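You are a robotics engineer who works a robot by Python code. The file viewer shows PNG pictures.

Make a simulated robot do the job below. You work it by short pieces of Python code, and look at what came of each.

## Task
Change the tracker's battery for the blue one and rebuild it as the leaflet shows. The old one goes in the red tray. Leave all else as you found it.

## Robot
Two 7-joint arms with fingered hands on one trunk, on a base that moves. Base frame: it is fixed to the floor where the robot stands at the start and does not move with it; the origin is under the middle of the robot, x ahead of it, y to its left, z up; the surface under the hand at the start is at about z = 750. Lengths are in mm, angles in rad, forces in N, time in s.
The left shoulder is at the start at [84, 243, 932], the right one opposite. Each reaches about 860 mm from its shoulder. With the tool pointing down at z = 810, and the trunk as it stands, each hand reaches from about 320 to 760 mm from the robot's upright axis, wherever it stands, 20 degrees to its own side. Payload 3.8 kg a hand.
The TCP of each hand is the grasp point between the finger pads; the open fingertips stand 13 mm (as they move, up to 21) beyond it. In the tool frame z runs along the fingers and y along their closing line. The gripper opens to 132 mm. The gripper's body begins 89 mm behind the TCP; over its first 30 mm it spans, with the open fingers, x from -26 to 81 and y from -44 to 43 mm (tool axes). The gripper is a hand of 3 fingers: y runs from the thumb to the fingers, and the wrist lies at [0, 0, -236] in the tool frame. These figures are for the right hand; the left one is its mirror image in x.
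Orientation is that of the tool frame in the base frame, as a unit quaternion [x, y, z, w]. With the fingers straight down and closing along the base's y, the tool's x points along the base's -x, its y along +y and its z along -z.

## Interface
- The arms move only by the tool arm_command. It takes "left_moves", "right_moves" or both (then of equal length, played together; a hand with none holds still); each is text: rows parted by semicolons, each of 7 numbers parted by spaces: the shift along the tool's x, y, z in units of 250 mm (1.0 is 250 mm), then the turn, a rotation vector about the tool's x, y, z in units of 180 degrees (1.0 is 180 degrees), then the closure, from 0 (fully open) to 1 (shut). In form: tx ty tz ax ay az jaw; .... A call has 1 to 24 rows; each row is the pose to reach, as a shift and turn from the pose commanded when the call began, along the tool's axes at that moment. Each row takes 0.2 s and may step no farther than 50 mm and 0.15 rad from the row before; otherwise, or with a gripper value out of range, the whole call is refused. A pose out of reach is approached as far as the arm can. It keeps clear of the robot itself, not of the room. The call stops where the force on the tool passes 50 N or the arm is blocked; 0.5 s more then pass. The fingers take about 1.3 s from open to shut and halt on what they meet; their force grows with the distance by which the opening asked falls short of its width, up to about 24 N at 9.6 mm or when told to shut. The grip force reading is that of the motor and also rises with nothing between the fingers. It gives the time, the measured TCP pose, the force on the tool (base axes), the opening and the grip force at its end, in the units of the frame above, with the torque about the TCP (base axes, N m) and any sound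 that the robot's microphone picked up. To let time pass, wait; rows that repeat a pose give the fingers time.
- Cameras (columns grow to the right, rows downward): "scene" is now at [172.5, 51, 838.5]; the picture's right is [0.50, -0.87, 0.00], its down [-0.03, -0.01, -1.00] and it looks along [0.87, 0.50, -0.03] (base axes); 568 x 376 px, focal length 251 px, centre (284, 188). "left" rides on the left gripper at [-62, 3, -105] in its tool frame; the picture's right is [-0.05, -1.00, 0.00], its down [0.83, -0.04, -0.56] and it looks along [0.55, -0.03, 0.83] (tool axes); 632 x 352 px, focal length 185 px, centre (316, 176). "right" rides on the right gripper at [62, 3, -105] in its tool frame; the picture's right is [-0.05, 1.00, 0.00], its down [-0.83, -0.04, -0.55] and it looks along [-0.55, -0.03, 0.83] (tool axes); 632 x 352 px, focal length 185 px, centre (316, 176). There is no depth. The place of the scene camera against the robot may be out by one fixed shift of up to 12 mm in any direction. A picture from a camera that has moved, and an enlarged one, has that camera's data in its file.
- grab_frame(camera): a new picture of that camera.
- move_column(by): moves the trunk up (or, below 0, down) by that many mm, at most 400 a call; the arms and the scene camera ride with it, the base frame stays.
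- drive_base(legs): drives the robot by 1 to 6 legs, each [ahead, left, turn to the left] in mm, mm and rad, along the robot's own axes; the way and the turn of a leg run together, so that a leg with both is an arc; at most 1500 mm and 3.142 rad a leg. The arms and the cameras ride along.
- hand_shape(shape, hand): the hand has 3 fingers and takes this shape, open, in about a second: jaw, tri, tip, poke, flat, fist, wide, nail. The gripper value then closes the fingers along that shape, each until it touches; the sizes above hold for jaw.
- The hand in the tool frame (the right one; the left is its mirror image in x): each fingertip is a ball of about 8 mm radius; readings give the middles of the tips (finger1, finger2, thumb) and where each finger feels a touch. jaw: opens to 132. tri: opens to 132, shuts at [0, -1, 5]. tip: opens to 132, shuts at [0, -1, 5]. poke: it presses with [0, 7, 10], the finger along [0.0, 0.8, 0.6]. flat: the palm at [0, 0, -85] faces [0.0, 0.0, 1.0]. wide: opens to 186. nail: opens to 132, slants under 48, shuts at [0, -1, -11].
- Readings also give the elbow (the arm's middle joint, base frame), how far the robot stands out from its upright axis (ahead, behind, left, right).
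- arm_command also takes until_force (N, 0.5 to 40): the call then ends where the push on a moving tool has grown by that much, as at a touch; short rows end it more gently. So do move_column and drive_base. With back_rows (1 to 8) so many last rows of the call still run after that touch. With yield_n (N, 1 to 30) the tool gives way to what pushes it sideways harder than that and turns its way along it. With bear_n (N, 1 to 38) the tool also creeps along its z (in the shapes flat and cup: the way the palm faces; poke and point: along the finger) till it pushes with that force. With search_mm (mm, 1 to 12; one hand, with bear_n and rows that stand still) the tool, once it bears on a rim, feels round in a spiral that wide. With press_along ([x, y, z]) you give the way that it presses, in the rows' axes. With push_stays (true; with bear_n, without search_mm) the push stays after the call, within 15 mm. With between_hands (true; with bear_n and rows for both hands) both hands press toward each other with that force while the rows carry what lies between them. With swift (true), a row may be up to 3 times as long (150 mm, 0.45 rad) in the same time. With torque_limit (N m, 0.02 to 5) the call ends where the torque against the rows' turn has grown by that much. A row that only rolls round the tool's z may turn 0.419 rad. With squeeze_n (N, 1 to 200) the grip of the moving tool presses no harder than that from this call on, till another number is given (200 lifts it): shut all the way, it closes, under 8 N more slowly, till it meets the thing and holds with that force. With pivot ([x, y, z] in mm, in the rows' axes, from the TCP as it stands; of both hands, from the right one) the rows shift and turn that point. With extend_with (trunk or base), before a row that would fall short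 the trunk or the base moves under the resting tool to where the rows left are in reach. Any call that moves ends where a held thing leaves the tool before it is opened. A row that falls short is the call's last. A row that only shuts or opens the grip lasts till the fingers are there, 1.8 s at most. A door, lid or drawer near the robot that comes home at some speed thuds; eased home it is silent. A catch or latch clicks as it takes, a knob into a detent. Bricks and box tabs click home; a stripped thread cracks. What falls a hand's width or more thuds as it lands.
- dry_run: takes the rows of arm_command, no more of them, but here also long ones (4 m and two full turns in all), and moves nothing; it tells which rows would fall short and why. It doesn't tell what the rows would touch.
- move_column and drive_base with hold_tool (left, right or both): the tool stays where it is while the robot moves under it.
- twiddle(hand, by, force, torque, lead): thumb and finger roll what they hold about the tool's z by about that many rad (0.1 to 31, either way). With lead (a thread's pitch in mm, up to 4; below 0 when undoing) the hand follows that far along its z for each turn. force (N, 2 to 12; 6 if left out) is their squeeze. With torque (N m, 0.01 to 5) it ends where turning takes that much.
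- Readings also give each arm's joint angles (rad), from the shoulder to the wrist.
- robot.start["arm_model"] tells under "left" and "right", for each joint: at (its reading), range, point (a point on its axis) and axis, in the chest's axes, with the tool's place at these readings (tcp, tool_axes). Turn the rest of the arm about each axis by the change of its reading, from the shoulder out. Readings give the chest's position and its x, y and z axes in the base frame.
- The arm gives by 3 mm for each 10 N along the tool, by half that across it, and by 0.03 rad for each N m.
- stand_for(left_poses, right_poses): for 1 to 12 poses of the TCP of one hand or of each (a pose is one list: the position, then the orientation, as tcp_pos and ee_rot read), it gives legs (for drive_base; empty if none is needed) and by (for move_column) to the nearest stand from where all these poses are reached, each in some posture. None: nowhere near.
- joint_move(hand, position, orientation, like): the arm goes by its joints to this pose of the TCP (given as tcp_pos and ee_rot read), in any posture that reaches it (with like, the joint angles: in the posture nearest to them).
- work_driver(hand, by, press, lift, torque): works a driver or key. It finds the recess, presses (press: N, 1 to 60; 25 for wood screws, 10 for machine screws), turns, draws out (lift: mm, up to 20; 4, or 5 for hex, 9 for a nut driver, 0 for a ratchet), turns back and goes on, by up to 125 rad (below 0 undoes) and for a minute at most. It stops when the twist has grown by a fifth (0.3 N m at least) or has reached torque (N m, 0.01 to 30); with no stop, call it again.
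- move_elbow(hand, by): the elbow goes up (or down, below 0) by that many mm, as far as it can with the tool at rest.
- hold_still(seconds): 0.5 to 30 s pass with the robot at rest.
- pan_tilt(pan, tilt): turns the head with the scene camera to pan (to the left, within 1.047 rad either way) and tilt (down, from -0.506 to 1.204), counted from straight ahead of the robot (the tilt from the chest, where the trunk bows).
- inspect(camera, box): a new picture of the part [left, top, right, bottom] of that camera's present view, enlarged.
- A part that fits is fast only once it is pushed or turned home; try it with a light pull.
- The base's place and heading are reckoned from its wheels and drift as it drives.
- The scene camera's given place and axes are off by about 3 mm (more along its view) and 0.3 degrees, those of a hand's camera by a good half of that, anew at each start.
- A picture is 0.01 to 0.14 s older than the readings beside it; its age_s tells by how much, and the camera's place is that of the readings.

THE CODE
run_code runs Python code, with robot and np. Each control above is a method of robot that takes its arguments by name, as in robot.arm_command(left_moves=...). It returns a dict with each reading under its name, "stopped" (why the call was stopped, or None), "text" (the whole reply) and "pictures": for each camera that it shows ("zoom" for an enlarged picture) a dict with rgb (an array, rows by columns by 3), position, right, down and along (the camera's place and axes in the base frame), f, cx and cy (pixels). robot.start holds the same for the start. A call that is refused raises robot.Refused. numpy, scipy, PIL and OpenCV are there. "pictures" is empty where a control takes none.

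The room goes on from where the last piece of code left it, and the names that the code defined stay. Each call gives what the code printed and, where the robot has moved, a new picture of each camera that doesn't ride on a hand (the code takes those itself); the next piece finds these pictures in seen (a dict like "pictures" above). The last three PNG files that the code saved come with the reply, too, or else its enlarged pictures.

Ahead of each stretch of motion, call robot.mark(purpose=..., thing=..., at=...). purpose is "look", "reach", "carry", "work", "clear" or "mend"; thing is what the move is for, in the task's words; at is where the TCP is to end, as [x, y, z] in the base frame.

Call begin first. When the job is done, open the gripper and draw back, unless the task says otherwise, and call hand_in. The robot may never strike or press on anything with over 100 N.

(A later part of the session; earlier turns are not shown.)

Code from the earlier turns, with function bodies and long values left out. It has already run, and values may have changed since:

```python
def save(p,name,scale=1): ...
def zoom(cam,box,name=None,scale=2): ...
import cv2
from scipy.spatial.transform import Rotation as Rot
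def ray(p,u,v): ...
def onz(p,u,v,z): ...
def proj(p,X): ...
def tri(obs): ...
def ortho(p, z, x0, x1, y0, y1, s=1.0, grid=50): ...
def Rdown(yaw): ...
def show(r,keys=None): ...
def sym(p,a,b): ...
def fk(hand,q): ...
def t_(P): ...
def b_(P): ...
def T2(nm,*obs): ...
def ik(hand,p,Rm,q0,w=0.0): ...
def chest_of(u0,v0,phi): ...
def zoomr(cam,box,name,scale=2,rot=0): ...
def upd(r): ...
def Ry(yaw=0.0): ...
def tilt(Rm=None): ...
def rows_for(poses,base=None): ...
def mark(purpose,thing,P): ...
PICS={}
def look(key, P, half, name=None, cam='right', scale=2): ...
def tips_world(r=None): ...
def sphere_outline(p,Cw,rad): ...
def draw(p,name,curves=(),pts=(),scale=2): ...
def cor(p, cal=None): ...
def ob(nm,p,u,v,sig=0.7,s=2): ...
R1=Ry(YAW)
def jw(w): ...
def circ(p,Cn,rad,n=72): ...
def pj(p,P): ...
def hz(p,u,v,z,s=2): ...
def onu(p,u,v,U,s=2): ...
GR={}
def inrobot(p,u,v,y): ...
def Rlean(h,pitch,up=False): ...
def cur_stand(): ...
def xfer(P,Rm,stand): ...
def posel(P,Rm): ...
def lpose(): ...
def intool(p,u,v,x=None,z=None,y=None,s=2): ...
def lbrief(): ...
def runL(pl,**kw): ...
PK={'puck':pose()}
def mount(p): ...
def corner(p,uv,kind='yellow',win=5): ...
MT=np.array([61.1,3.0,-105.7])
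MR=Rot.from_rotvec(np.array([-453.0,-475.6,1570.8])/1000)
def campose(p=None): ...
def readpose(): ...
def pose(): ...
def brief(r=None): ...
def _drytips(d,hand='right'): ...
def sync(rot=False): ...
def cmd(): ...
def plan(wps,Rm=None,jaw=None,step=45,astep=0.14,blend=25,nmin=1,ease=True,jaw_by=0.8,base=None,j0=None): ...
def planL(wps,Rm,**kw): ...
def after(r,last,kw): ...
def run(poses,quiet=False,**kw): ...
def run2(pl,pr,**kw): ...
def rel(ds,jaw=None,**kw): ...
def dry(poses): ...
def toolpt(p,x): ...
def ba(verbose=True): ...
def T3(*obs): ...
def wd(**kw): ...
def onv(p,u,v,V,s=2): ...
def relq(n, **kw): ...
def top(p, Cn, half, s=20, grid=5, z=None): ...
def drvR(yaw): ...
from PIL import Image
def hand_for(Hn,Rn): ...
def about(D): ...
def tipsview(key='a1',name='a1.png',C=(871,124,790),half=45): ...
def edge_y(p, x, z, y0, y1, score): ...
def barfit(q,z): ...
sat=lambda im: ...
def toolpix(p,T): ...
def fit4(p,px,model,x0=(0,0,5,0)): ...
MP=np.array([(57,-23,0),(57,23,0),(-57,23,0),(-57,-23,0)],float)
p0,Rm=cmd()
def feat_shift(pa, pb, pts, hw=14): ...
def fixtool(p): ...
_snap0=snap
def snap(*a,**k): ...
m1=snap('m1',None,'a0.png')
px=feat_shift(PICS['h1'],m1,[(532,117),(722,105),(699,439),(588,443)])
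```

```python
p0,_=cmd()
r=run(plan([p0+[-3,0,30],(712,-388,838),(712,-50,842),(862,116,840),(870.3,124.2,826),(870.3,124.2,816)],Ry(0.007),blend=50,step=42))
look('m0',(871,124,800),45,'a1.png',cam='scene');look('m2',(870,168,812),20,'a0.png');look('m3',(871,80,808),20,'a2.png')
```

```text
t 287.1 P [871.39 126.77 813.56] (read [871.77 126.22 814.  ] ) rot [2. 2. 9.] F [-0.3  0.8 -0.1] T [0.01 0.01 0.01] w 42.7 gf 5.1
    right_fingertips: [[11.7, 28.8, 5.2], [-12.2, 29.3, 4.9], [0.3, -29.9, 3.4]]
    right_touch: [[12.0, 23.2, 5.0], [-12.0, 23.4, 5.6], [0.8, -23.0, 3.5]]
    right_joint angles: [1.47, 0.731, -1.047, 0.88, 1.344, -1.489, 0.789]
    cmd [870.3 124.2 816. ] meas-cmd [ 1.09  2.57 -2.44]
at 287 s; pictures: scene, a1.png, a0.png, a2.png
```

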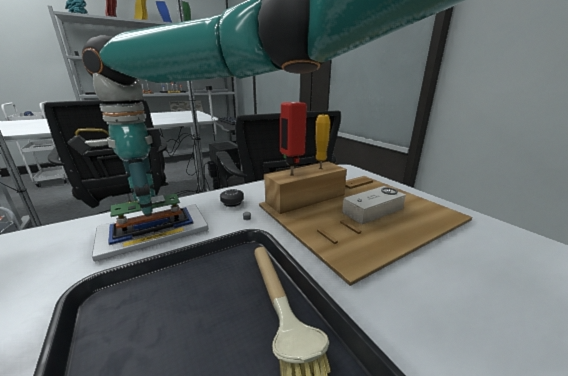

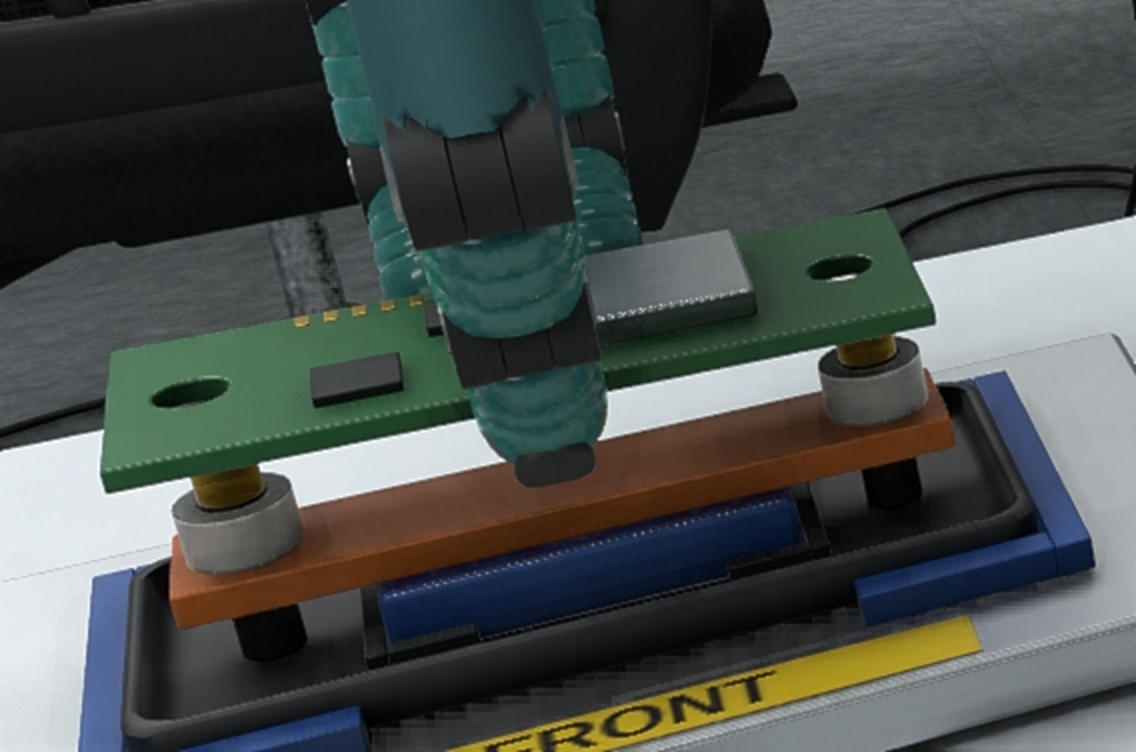

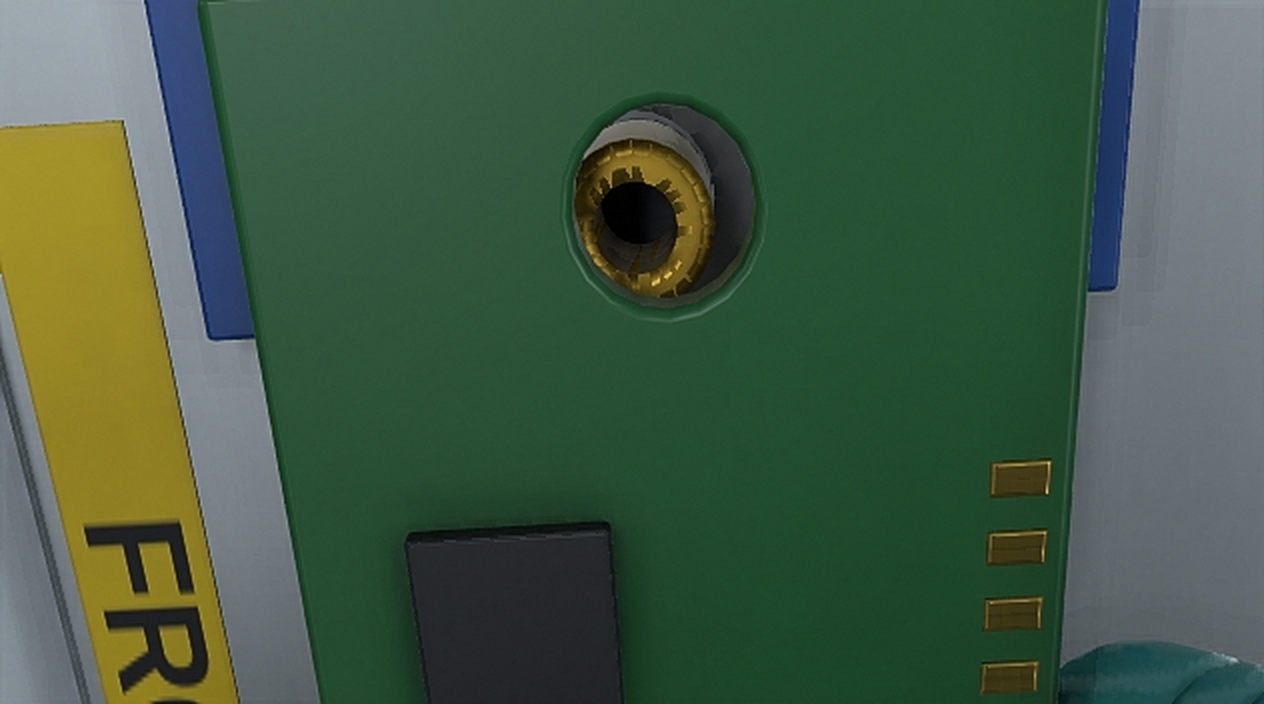

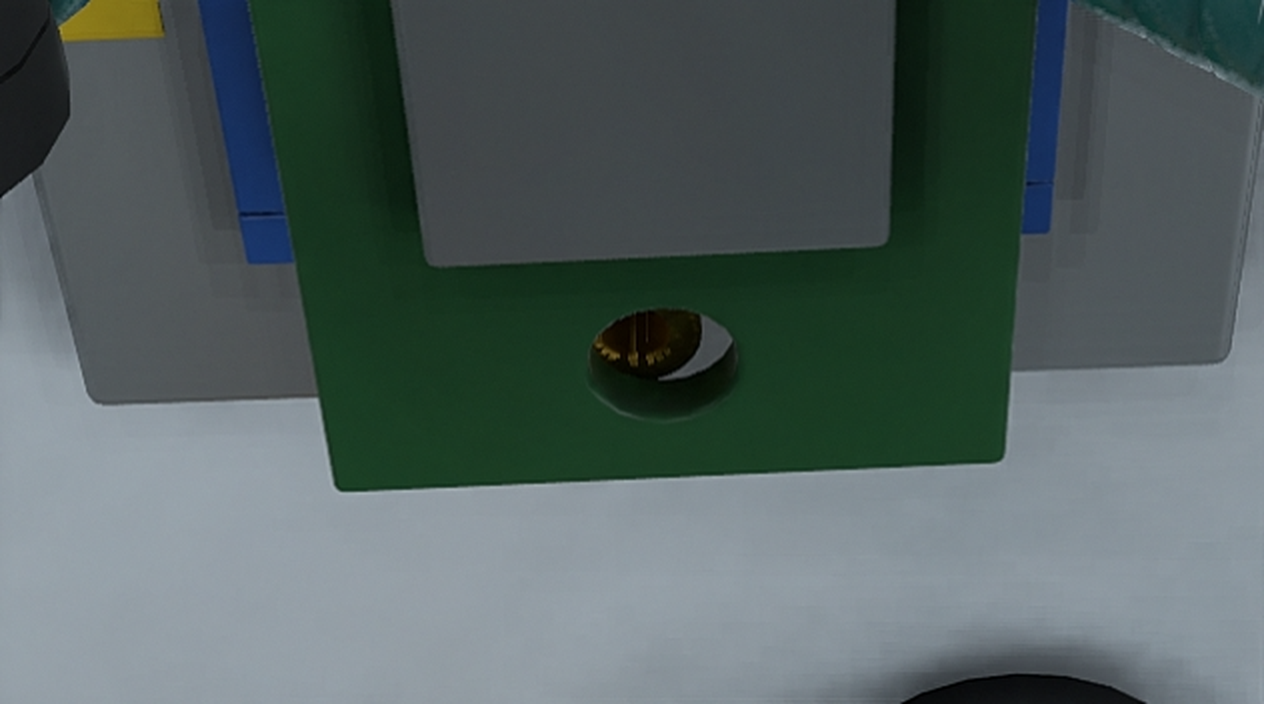

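```python
def pcbmeas(sFL,sFR,sHL,sHR,aHL,aP,bHR,bPr,bPb,bFR,bBR):
    s,a,b=PICS['m0'],PICS['m2'],PICS['m3']
    HL_,e1=T3((s,*sHL),(a,*aHL));HR_,e2=T3((s,*sHR),(b,*bHR));print('holes',HL_.round(2),HR_.round(2),e1,e2)
    PL_=hz(a,*aP,806.3);pr=hz(b,*bPr,805.9);pb=hz(b,*bPb,805.9);print('postL',PL_.round(2),'postR',round(pr[0]-4.5,2),round(pb[1]+4.5,2))
    print('left d',(PL_-HL_).round(2),'right d',np.round([pr[0]-4.5-HR_[0],pb[1]+4.5-HR_[1]],2))
    print('FR',T3((s,*sFR),(b,*bFR)))
pcbmeas((100,473),(932,305),(190,392),(839,267),(665,207),(640,224),(663,364),(703,322),(642,378),(336,491),(1004,460))
s=PICS['m0'];print('scene posts',onu(s,226.5,485,870.7).round(2),onu(s,866,350,871.7).round(2),'holes',onu(s,190,392,872.2).round(2),onu(s,839,267,873.2).round(2))
```

```text
holes [870.95 172.93 812.81] [872.01  80.53 811.54] [0.53, 0.53] [0.57, 0.57]
postL [869.33 171.83 806.3 ] postR 870.19 78.9
left d [-1.62 -1.11 -6.51] right d [-1.82 -1.64]
FR (array([849.21,  69.48, 811.56]), [0.51, 0.51])
scene posts [870.7  171.14 796.52] [871.7   78.43 796.2 ] holes [872.2  172.55 812.38] [873.2   80.07 811.48]
at 287 s; pictures: none, as the robot has not moved
```

```python
r=rel([(-1.2,-0.6,-0.3),(-1.4,-0.8,-1.0),(-1.4,-0.8,-1.4)])
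look('m0',(871,124,800),45,'a1.png',cam='scene');look('m2',(870,168,812),20,'a0.png');look('m3',(871,80,808),20,'a2.png')
```

```text
t 287.9 P [869.2  124.   814.44] (read [868.7 124.6 815.1] ) rot [0. 1. 9.] F [-0.3  0.   0.3] T [0.02 0.03 0.  ] w 42.7 gf 4.8
    right_fingertips: [[11.7, 28.8, 5.2], [-12.2, 29.3, 4.9], [0.3, -29.9, 3.4]]
    right_touch: [[12.3, 24.0, 4.5], [-11.9, 23.1, 5.5], [0.4, -22.8, 4.3]]
    right_joint angles: [1.461, 0.747, -1.044, 0.911, 1.344, -1.491, 0.803]
    cmd [868.9 123.4 814.6] meas-cmd [ 0.3   0.6  -0.16]
at 288 s; pictures: scene, a1.png, a0.png, a2.png
```

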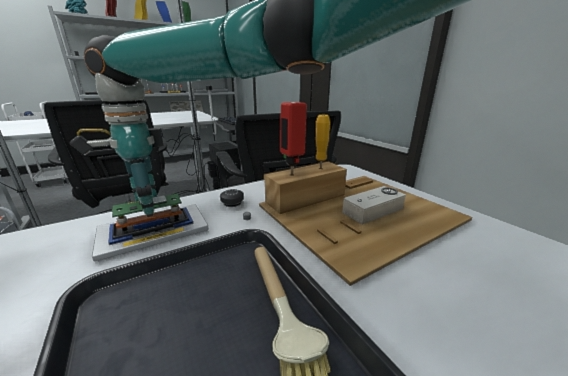

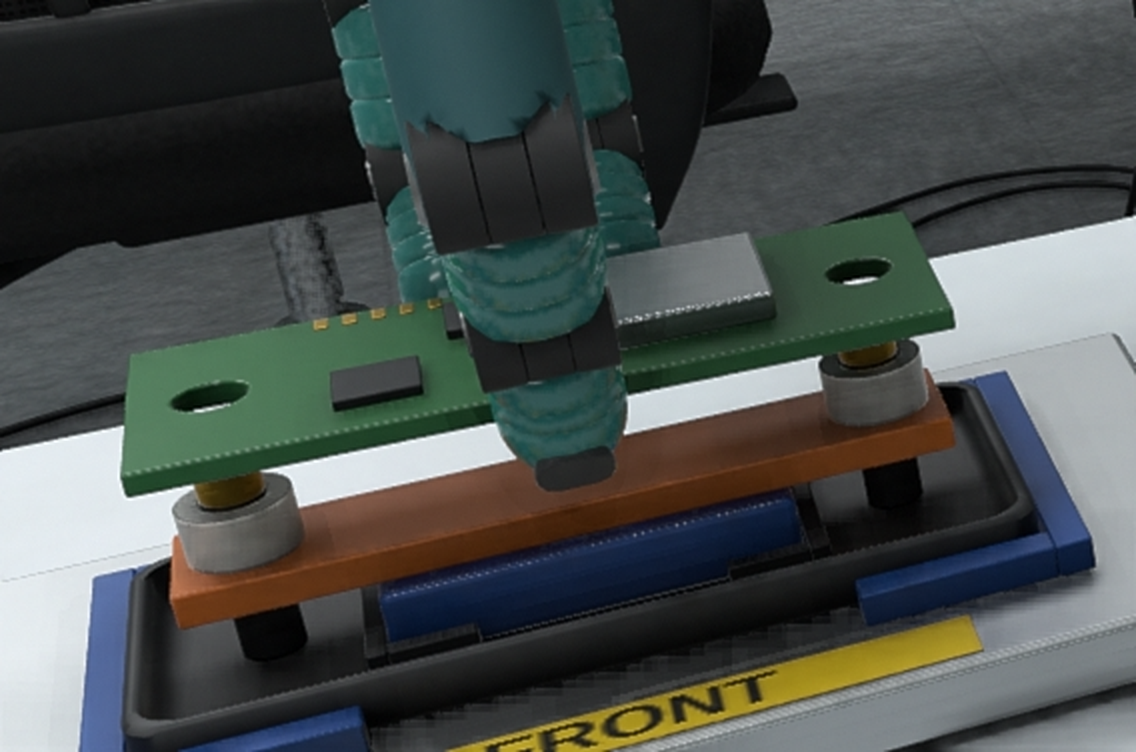

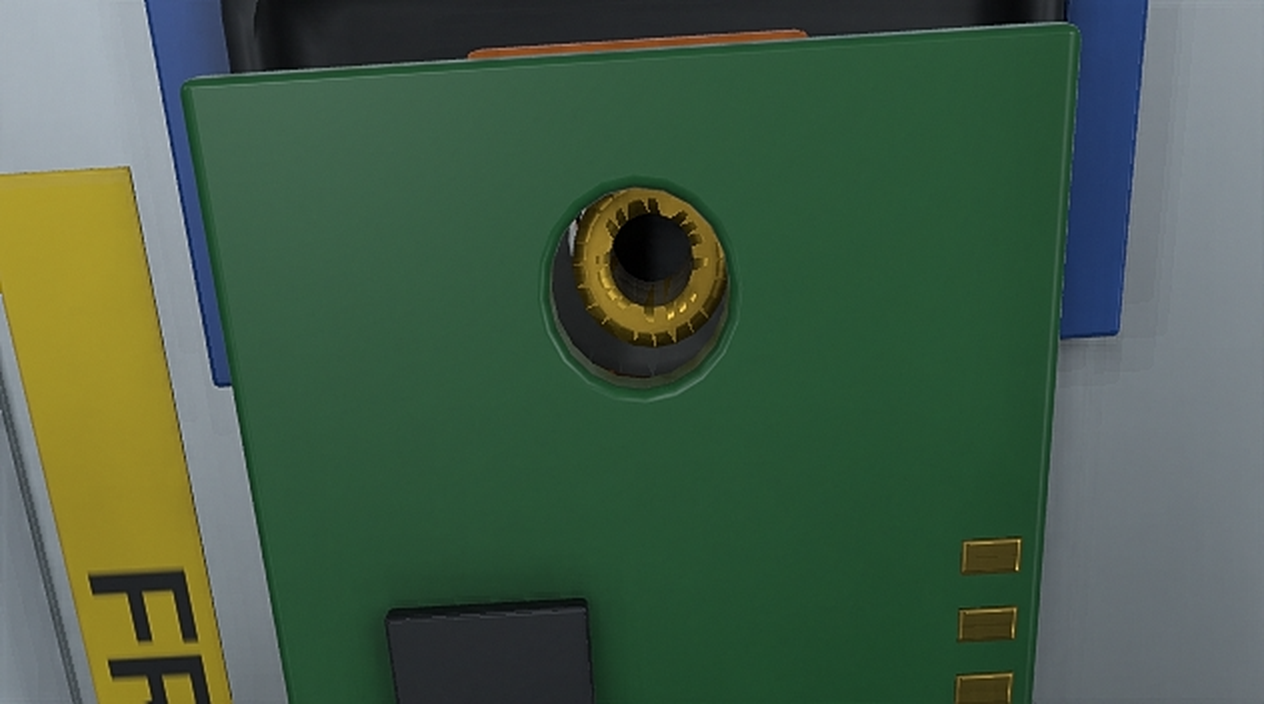

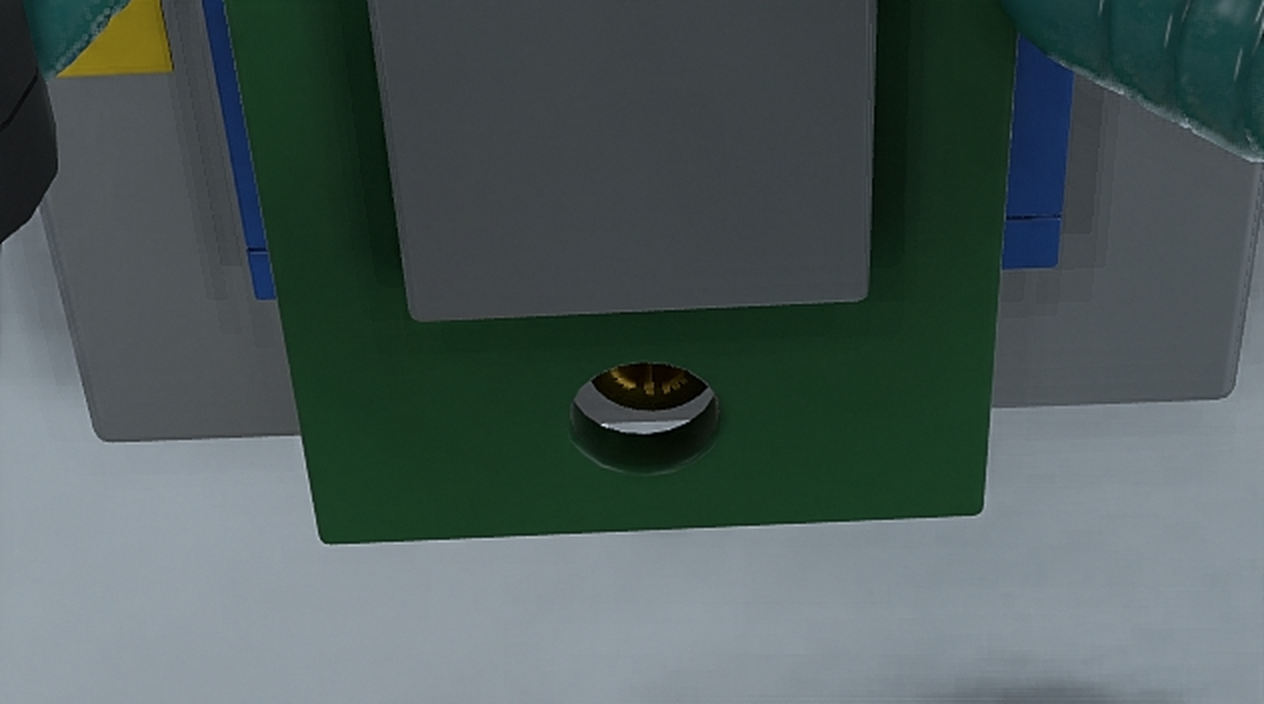

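```python
s,a,b=PICS['m0'],PICS['m2'],PICS['m3']
HL_,e1=T3((s,209.5,395.5),(a,641,289));HR_,e2=T3((s,858.5,270),(b,644.5,418));print(HL_,HR_,e1,e2)
print('postL',hz(a,652,262,806.3),'postR',hz(b,651,410,805.9)+[0,4.5,0])
print('scene posts',onu(s,229,490,870.7).round(2),onu(s,868,355,871.7).round(2),'holes',onu(s,209.5,395.5,870.2).round(2),onu(s,858.5,270,871.3).round(2))
```

```text
[869.48 169.71 812.41] [870.48  77.23 811.7 ] [0.3, 0.3] [0.34, 0.34]
postL [870.16 170.   806.3 ] postR [871.04  76.2  805.9 ]
scene posts [870.7  171.05 795.61] [871.7   78.32 795.22] holes [870.2  170.08 812.05] [871.3   77.4  811.08]
at 288 s; pictures: none, as the robot has not moved
```

```python
d=(0.6,0.55)
r=rel([(*d,z) for z in [-0.3,-1.2,-2.4,-3.6,-5,-6.5,-8]],until_force=1.8)
look('m0',(871,124,800),45,'a1.png',cam='scene');look('m2',(870,168,806),20,'a0.png');look('m3',(871,80,804),20,'a2.png')
```

```text
t 289.3 P [869.03 124.09 812.84] (read [869.01 124.27 812.3 ] ) rot [1. 0. 8.] F [-0.2 -0.7  1. ] T [ 0.01  0.02 -0.01] w 42.8 gf 4.7
    right_fingertips: [[11.7, 28.8, 5.2], [-12.2, 29.3, 4.9], [0.3, -29.9, 3.4]]
    right_touch: [[12.3, 22.8, 5.1], [-11.9, 22.3, 5.7], [0.1, -23.1, 3.5]]
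    right_joint angles: [1.457, 0.745, -1.044, 0.911, 1.34, -1.489, 0.805]
    stopped in row 5 (right hand): the force on the tool changed by as much as was asked; the commanded pose now lies on the row's line, as far along as the tool got
    cmd [869.65 123.95 812.71] meas-cmd [-0.61  0.14  0.13]
at 289 s; pictures: scene, a1.png, a0.png, a2.png
```

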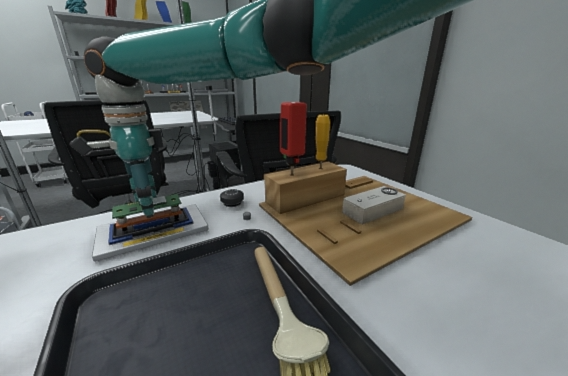

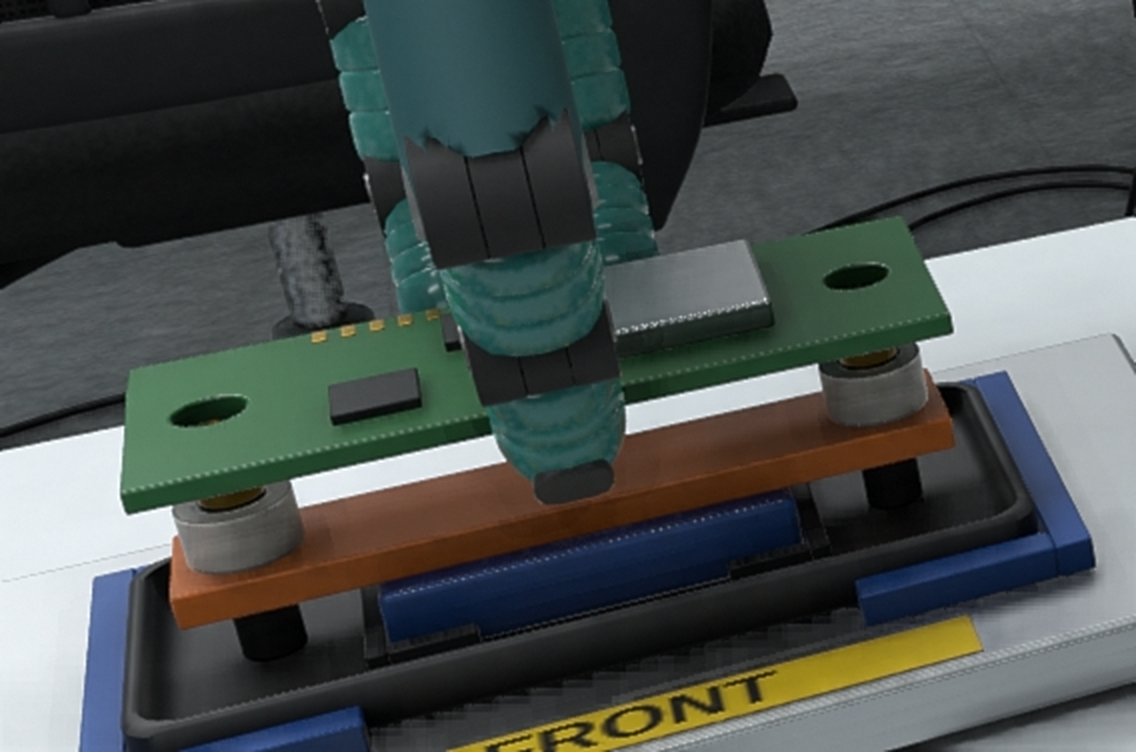

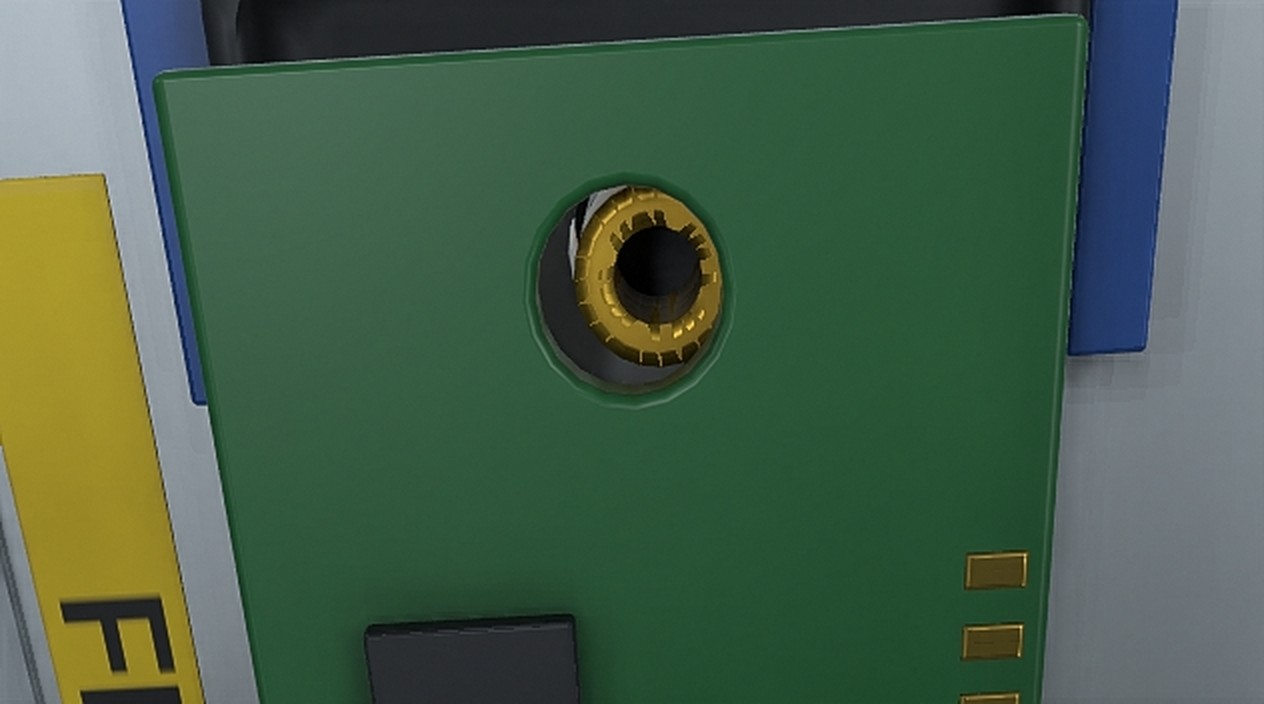

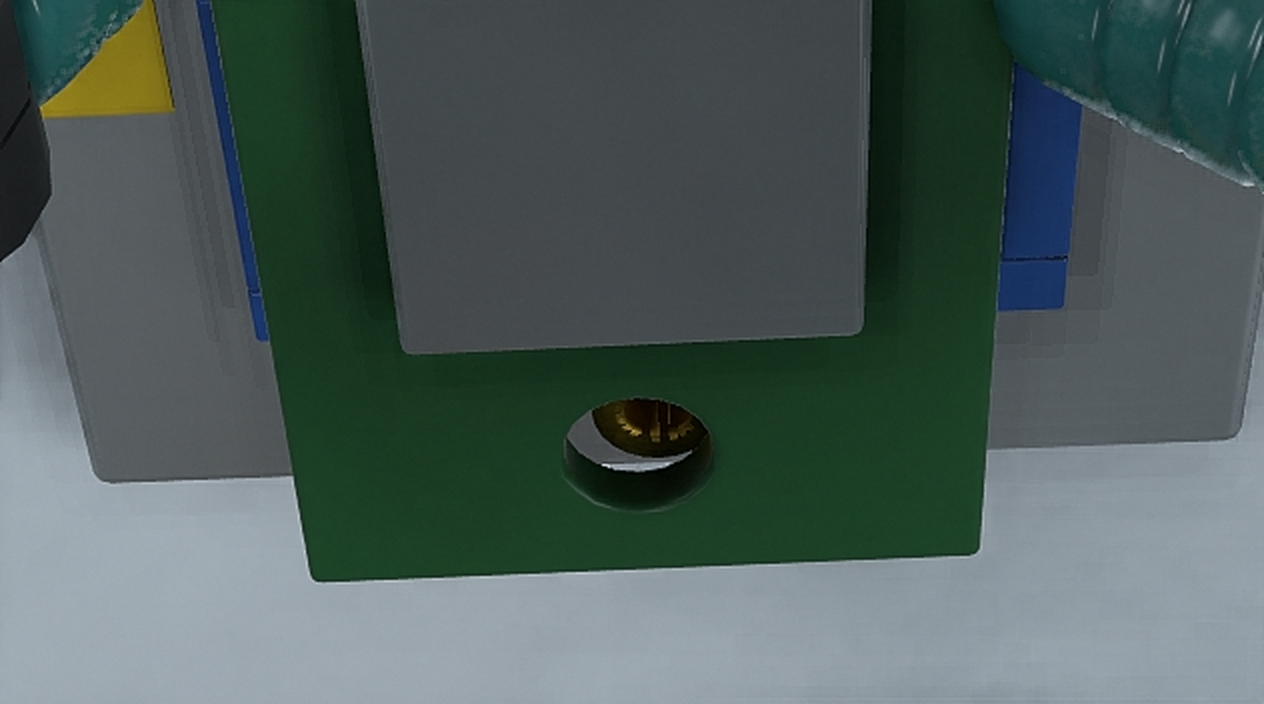

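```python
d=(1.35,0.25)
r=rel([(d[0]*0.7,d[1],0.5),(*d,0.5),(*d,-0.5),(*d,-1.8),(*d,-3.2),(*d,-4.8)],until_force=1.8)
look('m0',(871,124,800),45,'a1.png',cam='scene');look('m2',(870,168,806),20,'a0.png');look('m3',(871,80,804),20,'a2.png')
```

```text
t 290.9 P [870.49 124.53 808.66] (read [870.5  124.56 808.9 ] ) rot [1. 0. 9.] F [0.3 0.3 0. ] T [-0.01 -0.01  0.  ] w 42.8 gf 5.0
    right_fingertips: [[11.7, 28.8, 5.2], [-12.2, 29.3, 4.9], [0.3, -29.9, 3.4]]
    right_touch: [[12.5, 22.0, 4.9], [-11.5, 22.5, 4.4], [-0.2, -23.1, 4.1]]
    right_joint angles: [1.456, 0.735, -1.044, 0.888, 1.339, -1.48, 0.792]
    cmd [871.   124.2  807.91] meas-cmd [-0.5   0.33  0.75]
at 291 s; pictures: scene, a1.png, a0.png, a2.png
```

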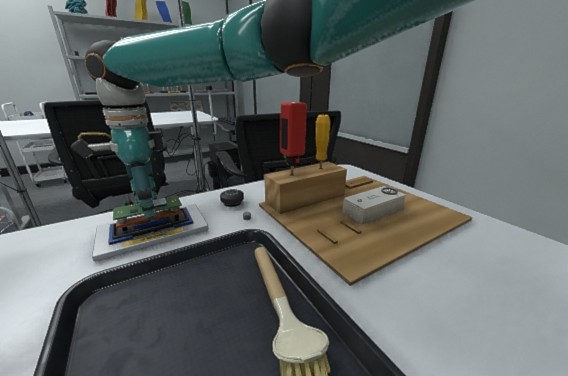

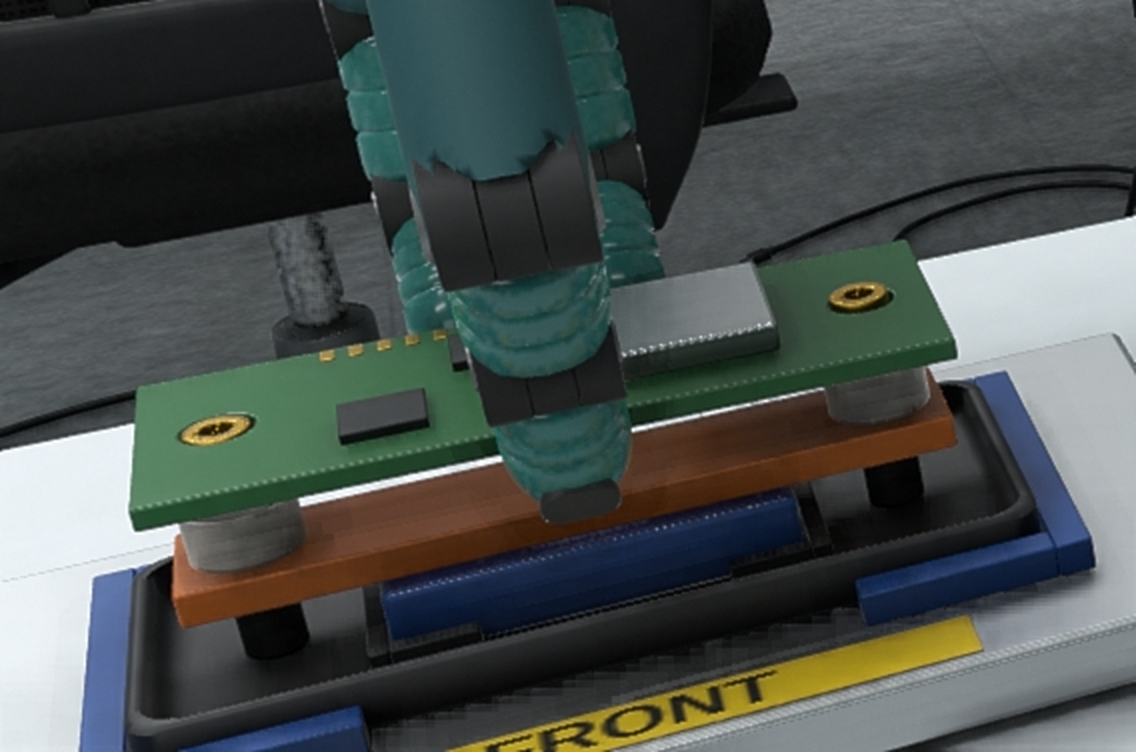

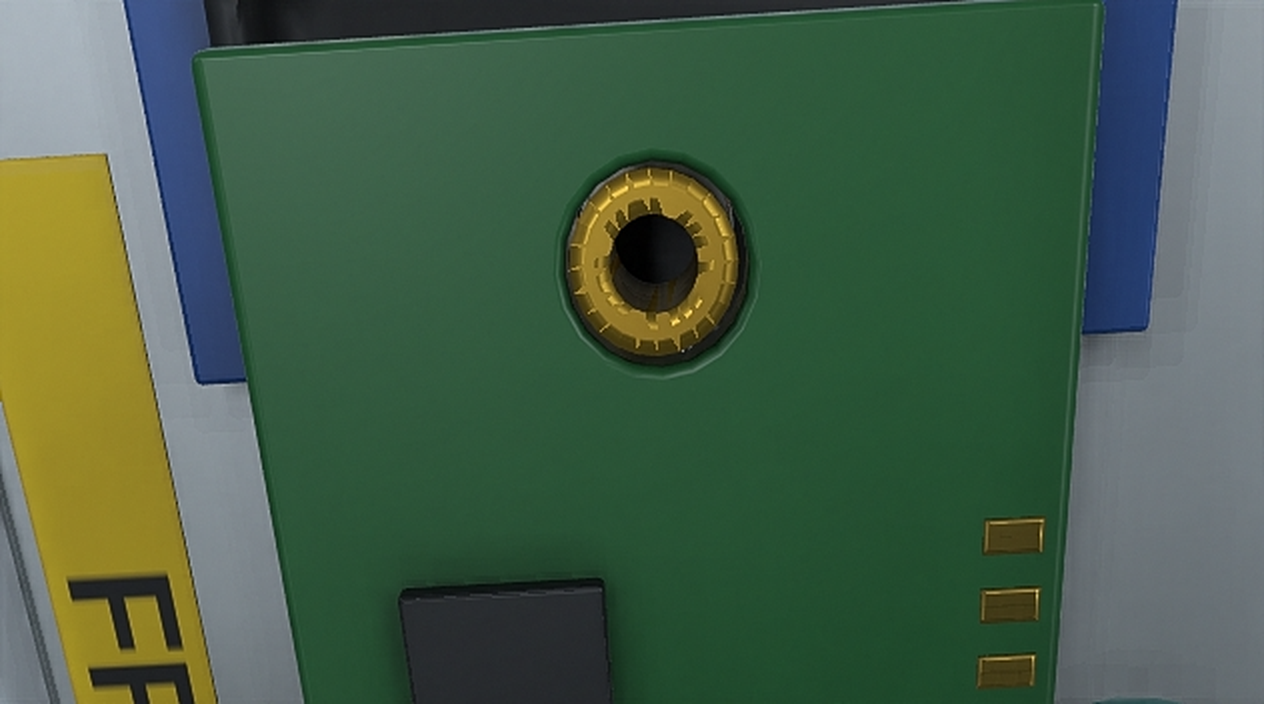

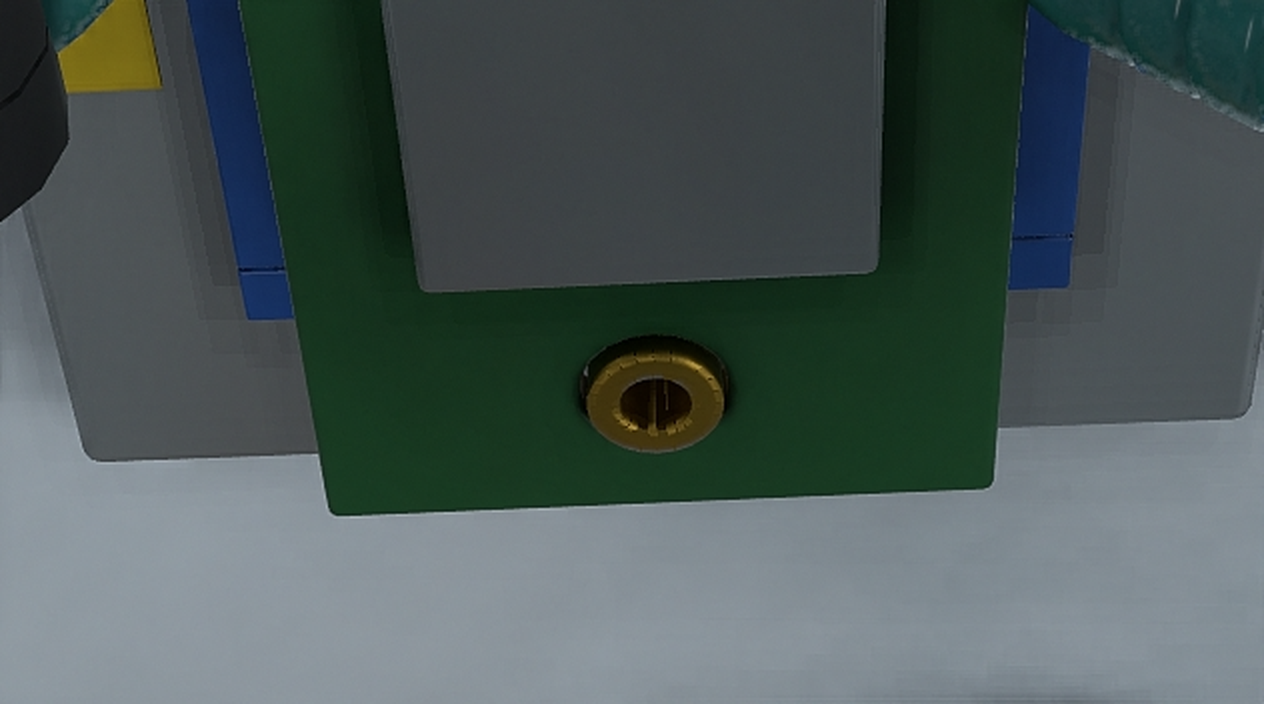

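```python
r=rel([(-0.1,0,z) for z in [-2,-4.2,-6,-7.2,-8.4,-9.5]],until_force=2.0)
p0,Rm=cmd();mark('clear','green circuit board',p0+[0,0,35])
run([(p0,Rm,jw(60))],quiet=True)
look('m0',(871,124,790),45,'a1.png',cam='scene');snap('m1',None,'a0.png');print(PK.keys(),PK['cover'] if 'cover' in PK else None,GR.get('cover'))
```

```text
t 292.6 P [871.48 125.96 800.39] (read [871.98 125.92 801.2 ] ) rot [1. 0. 8.] F [-0.6  0.   0.7] T [-0.01  0.03 -0.02] w 42.8 gf 4.7
    right_fingertips: [[11.7, 28.8, 5.2], [-12.2, 29.3, 4.9], [0.3, -29.9, 3.4]]
    right_touch: [[11.5, 23.1, 5.3], [-11.3, 23.1, 4.7], [0.1, -22.3, 3.8]]
    right_joint angles: [1.45, 0.723, -1.045, 0.871, 1.332, -1.468, 0.784]
    stopped in row 6 (right hand): the force on the tool changed by as much as was asked; the commanded pose now lies on the row's line, as far along as the tool got
    cmd [870.79 124.16 801.31] meas-cmd [ 0.68  1.8  -0.92]
dict_keys(['puck', 'cap', 'cover', 'cover_cmd', 'pcb', 'bar']) (array([ 700.86, -306.28,  785.08]), Rotation.from_matrix(array([[-0.02,  1.  , -0.  ],
                            [ 1.  ,  0.02, -0.  ],
                            [-0.  , -0.  , -1.  ]]))) (array([870.05, 124.99, 800.07]), Rotation.from_matrix(array([[-0.02,  1.  ,  0.  ],
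                            [ 1.  ,  0.02,  0.  ],
                            [ 0.  ,  0.  , -1.  ]])))
at 294 s; pictures: scene, a1.png, a0.png
```

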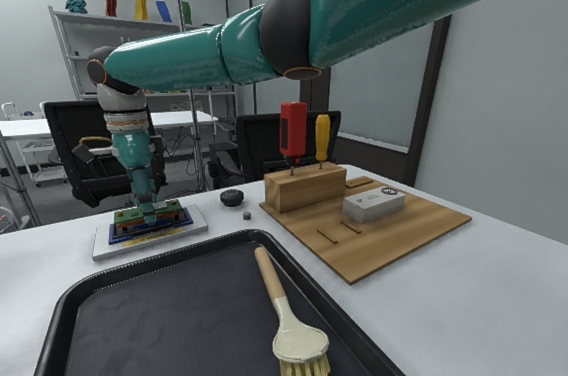

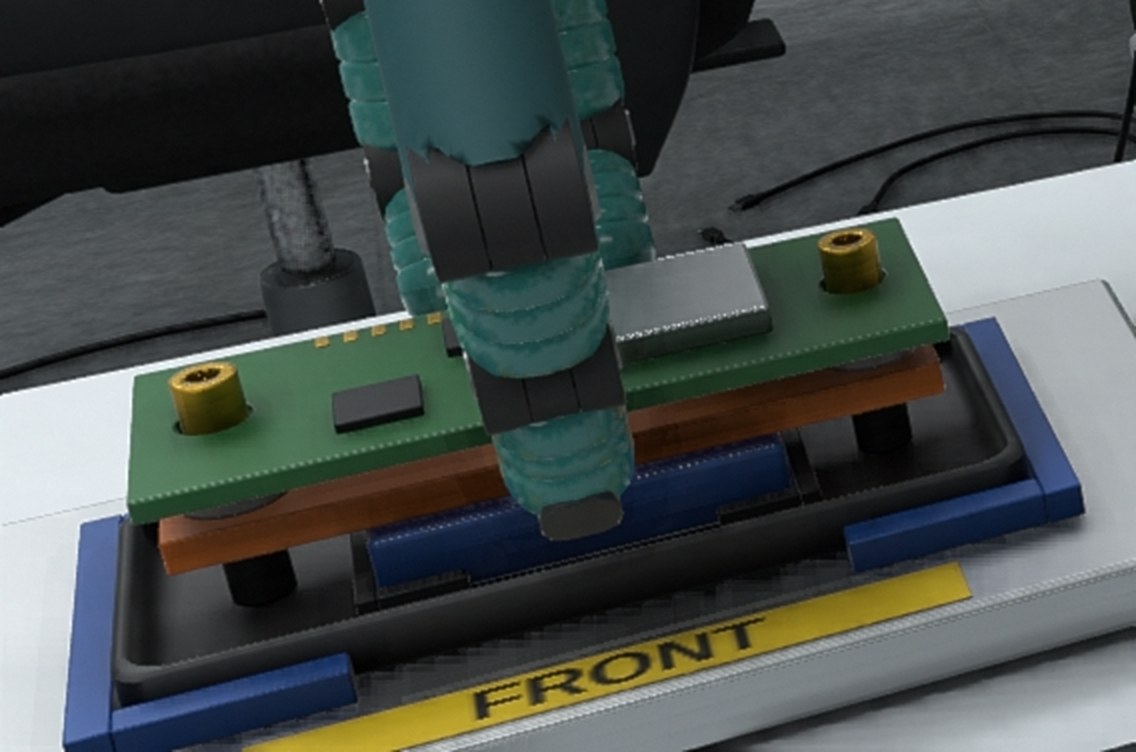

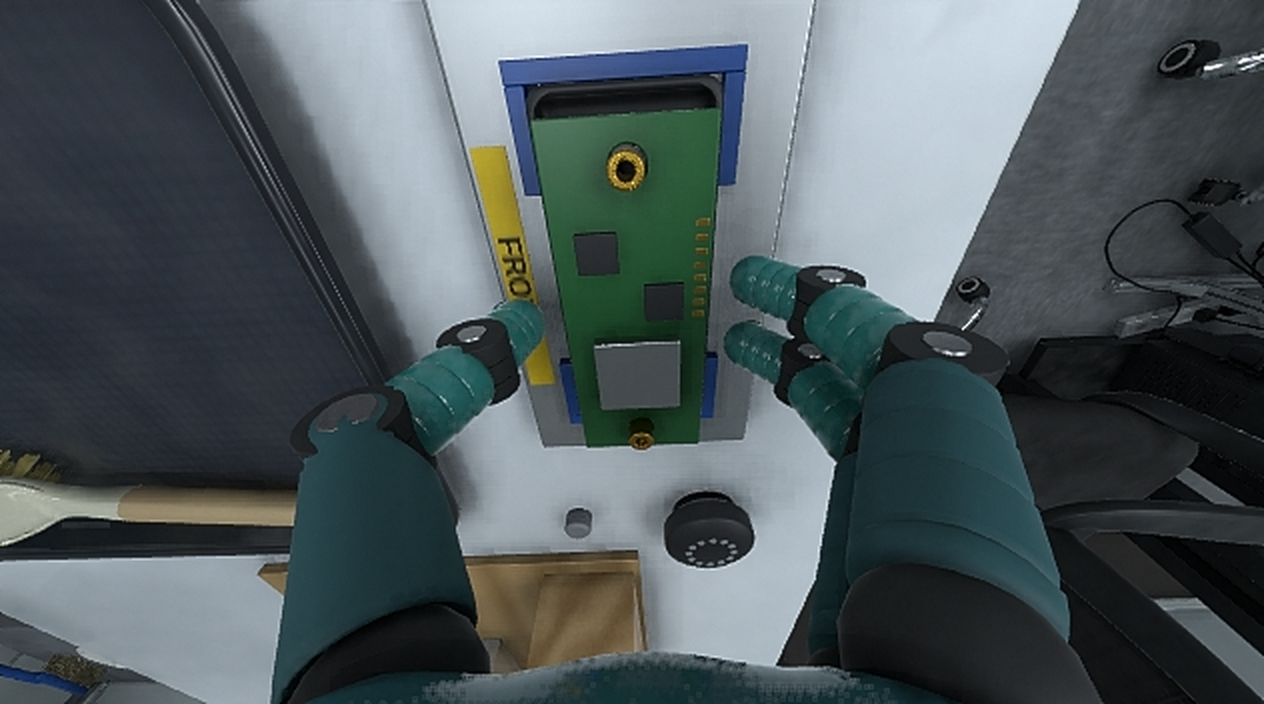

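```python
look('pc0a',(870,168,800),22);look('pc0b',(871,80,800),22);snap('pc0',None);look('pc0s',(871,124,790),45,cam='scene')
pc=np.array([700.2,-305.6,785.6]);mark('reach','cover',pc)
p0,_=cmd()
r=run(plan([p0+[0,0,36],(712,-50,842),pc+[0,0,50],pc+[0,0,27]],R1,jw(76),blend=30,step=46))
look('m0',(700,-305,780),60,'a1.png',cam='scene');snap('m1',None,'a0.png')
p=snap('Lz',[225,65,335,127],None,cam='left');Image.fromarray(np.rot90(p['rgb'],-1)).resize((528,948),Image.LANCZOS).save('a2.png')
```

```text
t 297.1 P [ 700.53 -306.86  811.88] (read [ 701.14 -307.04  812.4 ] ) rot [1. 0. 8.] F [ 0.4 -0.7  0.1] T [0.01 0.02 0.01] w 75.2 gf 0.1
    right_fingertips: [[12.2, 46.2, 4.5], [-12.8, 46.8, 4.2], [-0.2, -47.0, 4.0]]
    right_joint angles: [0.578, 1.943, -0.998, 1.696, 1.937, -0.853, 0.284]
    cmd [ 700.2 -305.6  812.6] meas-cmd [ 0.33 -1.26 -0.72]
at 297 s; pictures: scene, a1.png, a0.png, a2.png
```

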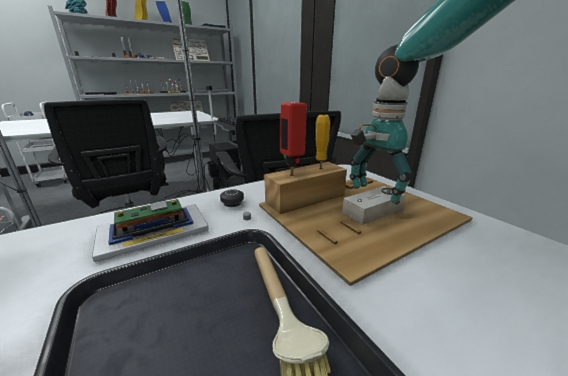

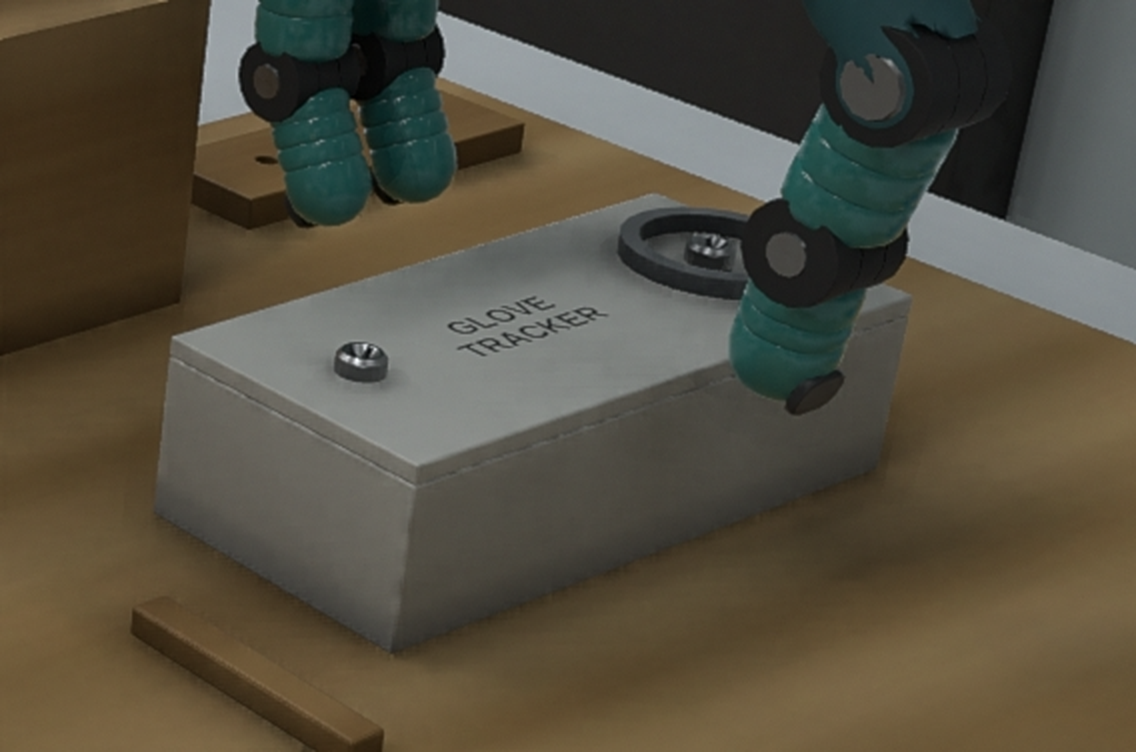

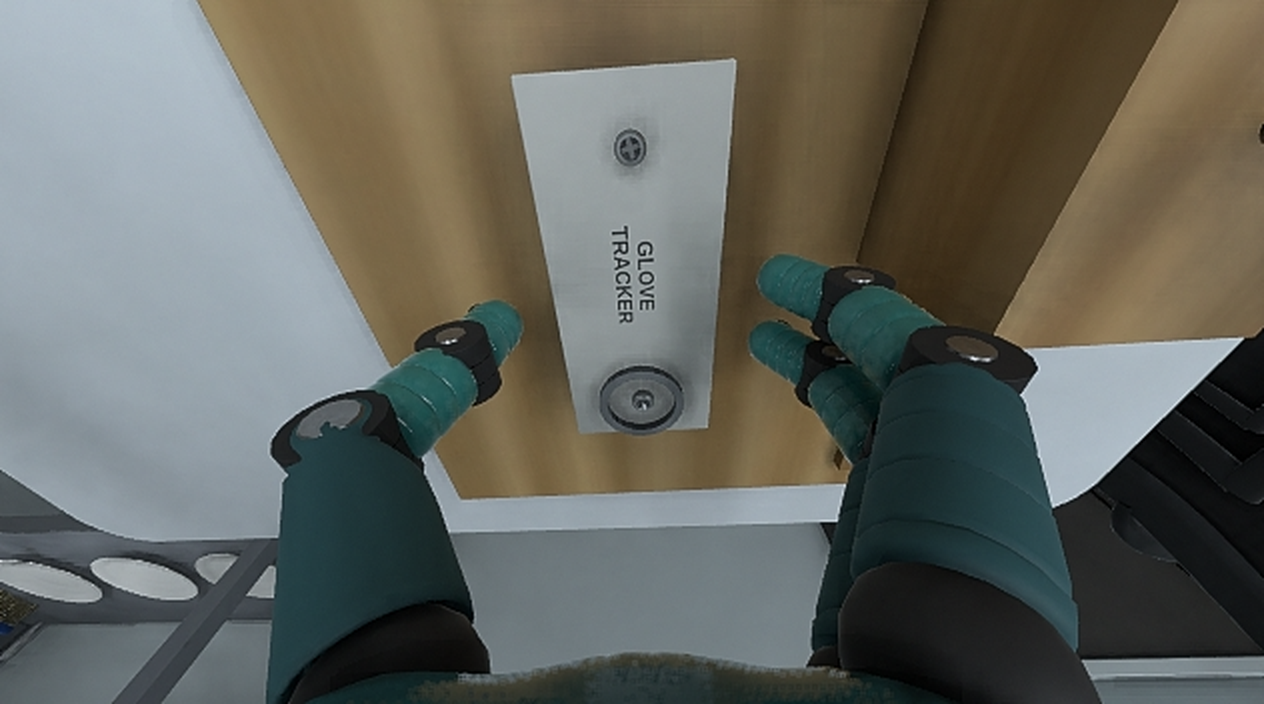

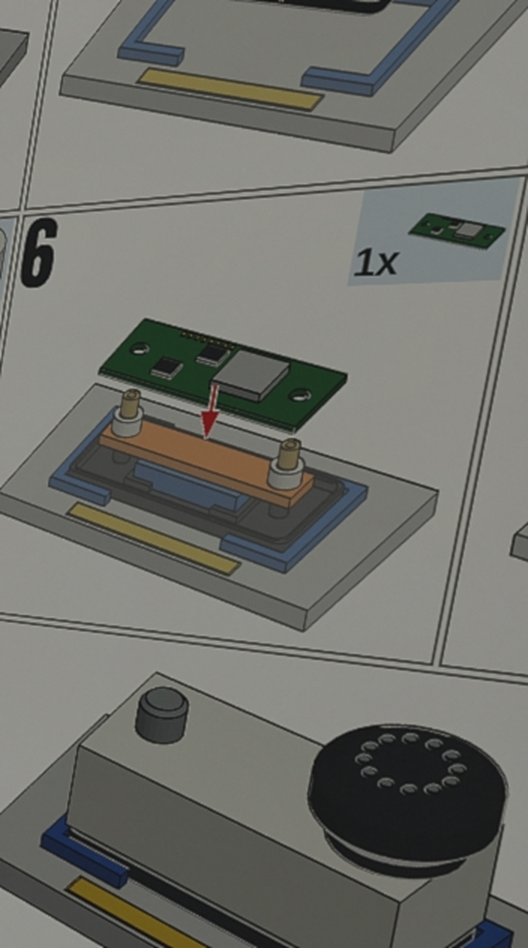

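```python
MC=np.array([(65,-29,0),(65,29,0),(-65,29,0),(-65,-29,0)],float)
print(fit4(PICS['m1'],[(511,75),(736,59),(708,427),(580,433)],MC,x0=(0,0,17,0)))
draw(PICS['k0s'],'a0.png');draw(PICS['k1s'],'a1.png');draw(PICS['k0a'],'a2.png')
print([k for k in PICS if k.startswith('k')])
```

```text
(array([ 1.82,  0.28, 15.13, -0.01]), np.float64(1.05))
['k0a', 'k0b', 'k0s', 'k1a', 'k1b', 'k1s', 'k2s', 'k3s']
at 297 s; pictures: a0.png, a1.png, a2.png
```

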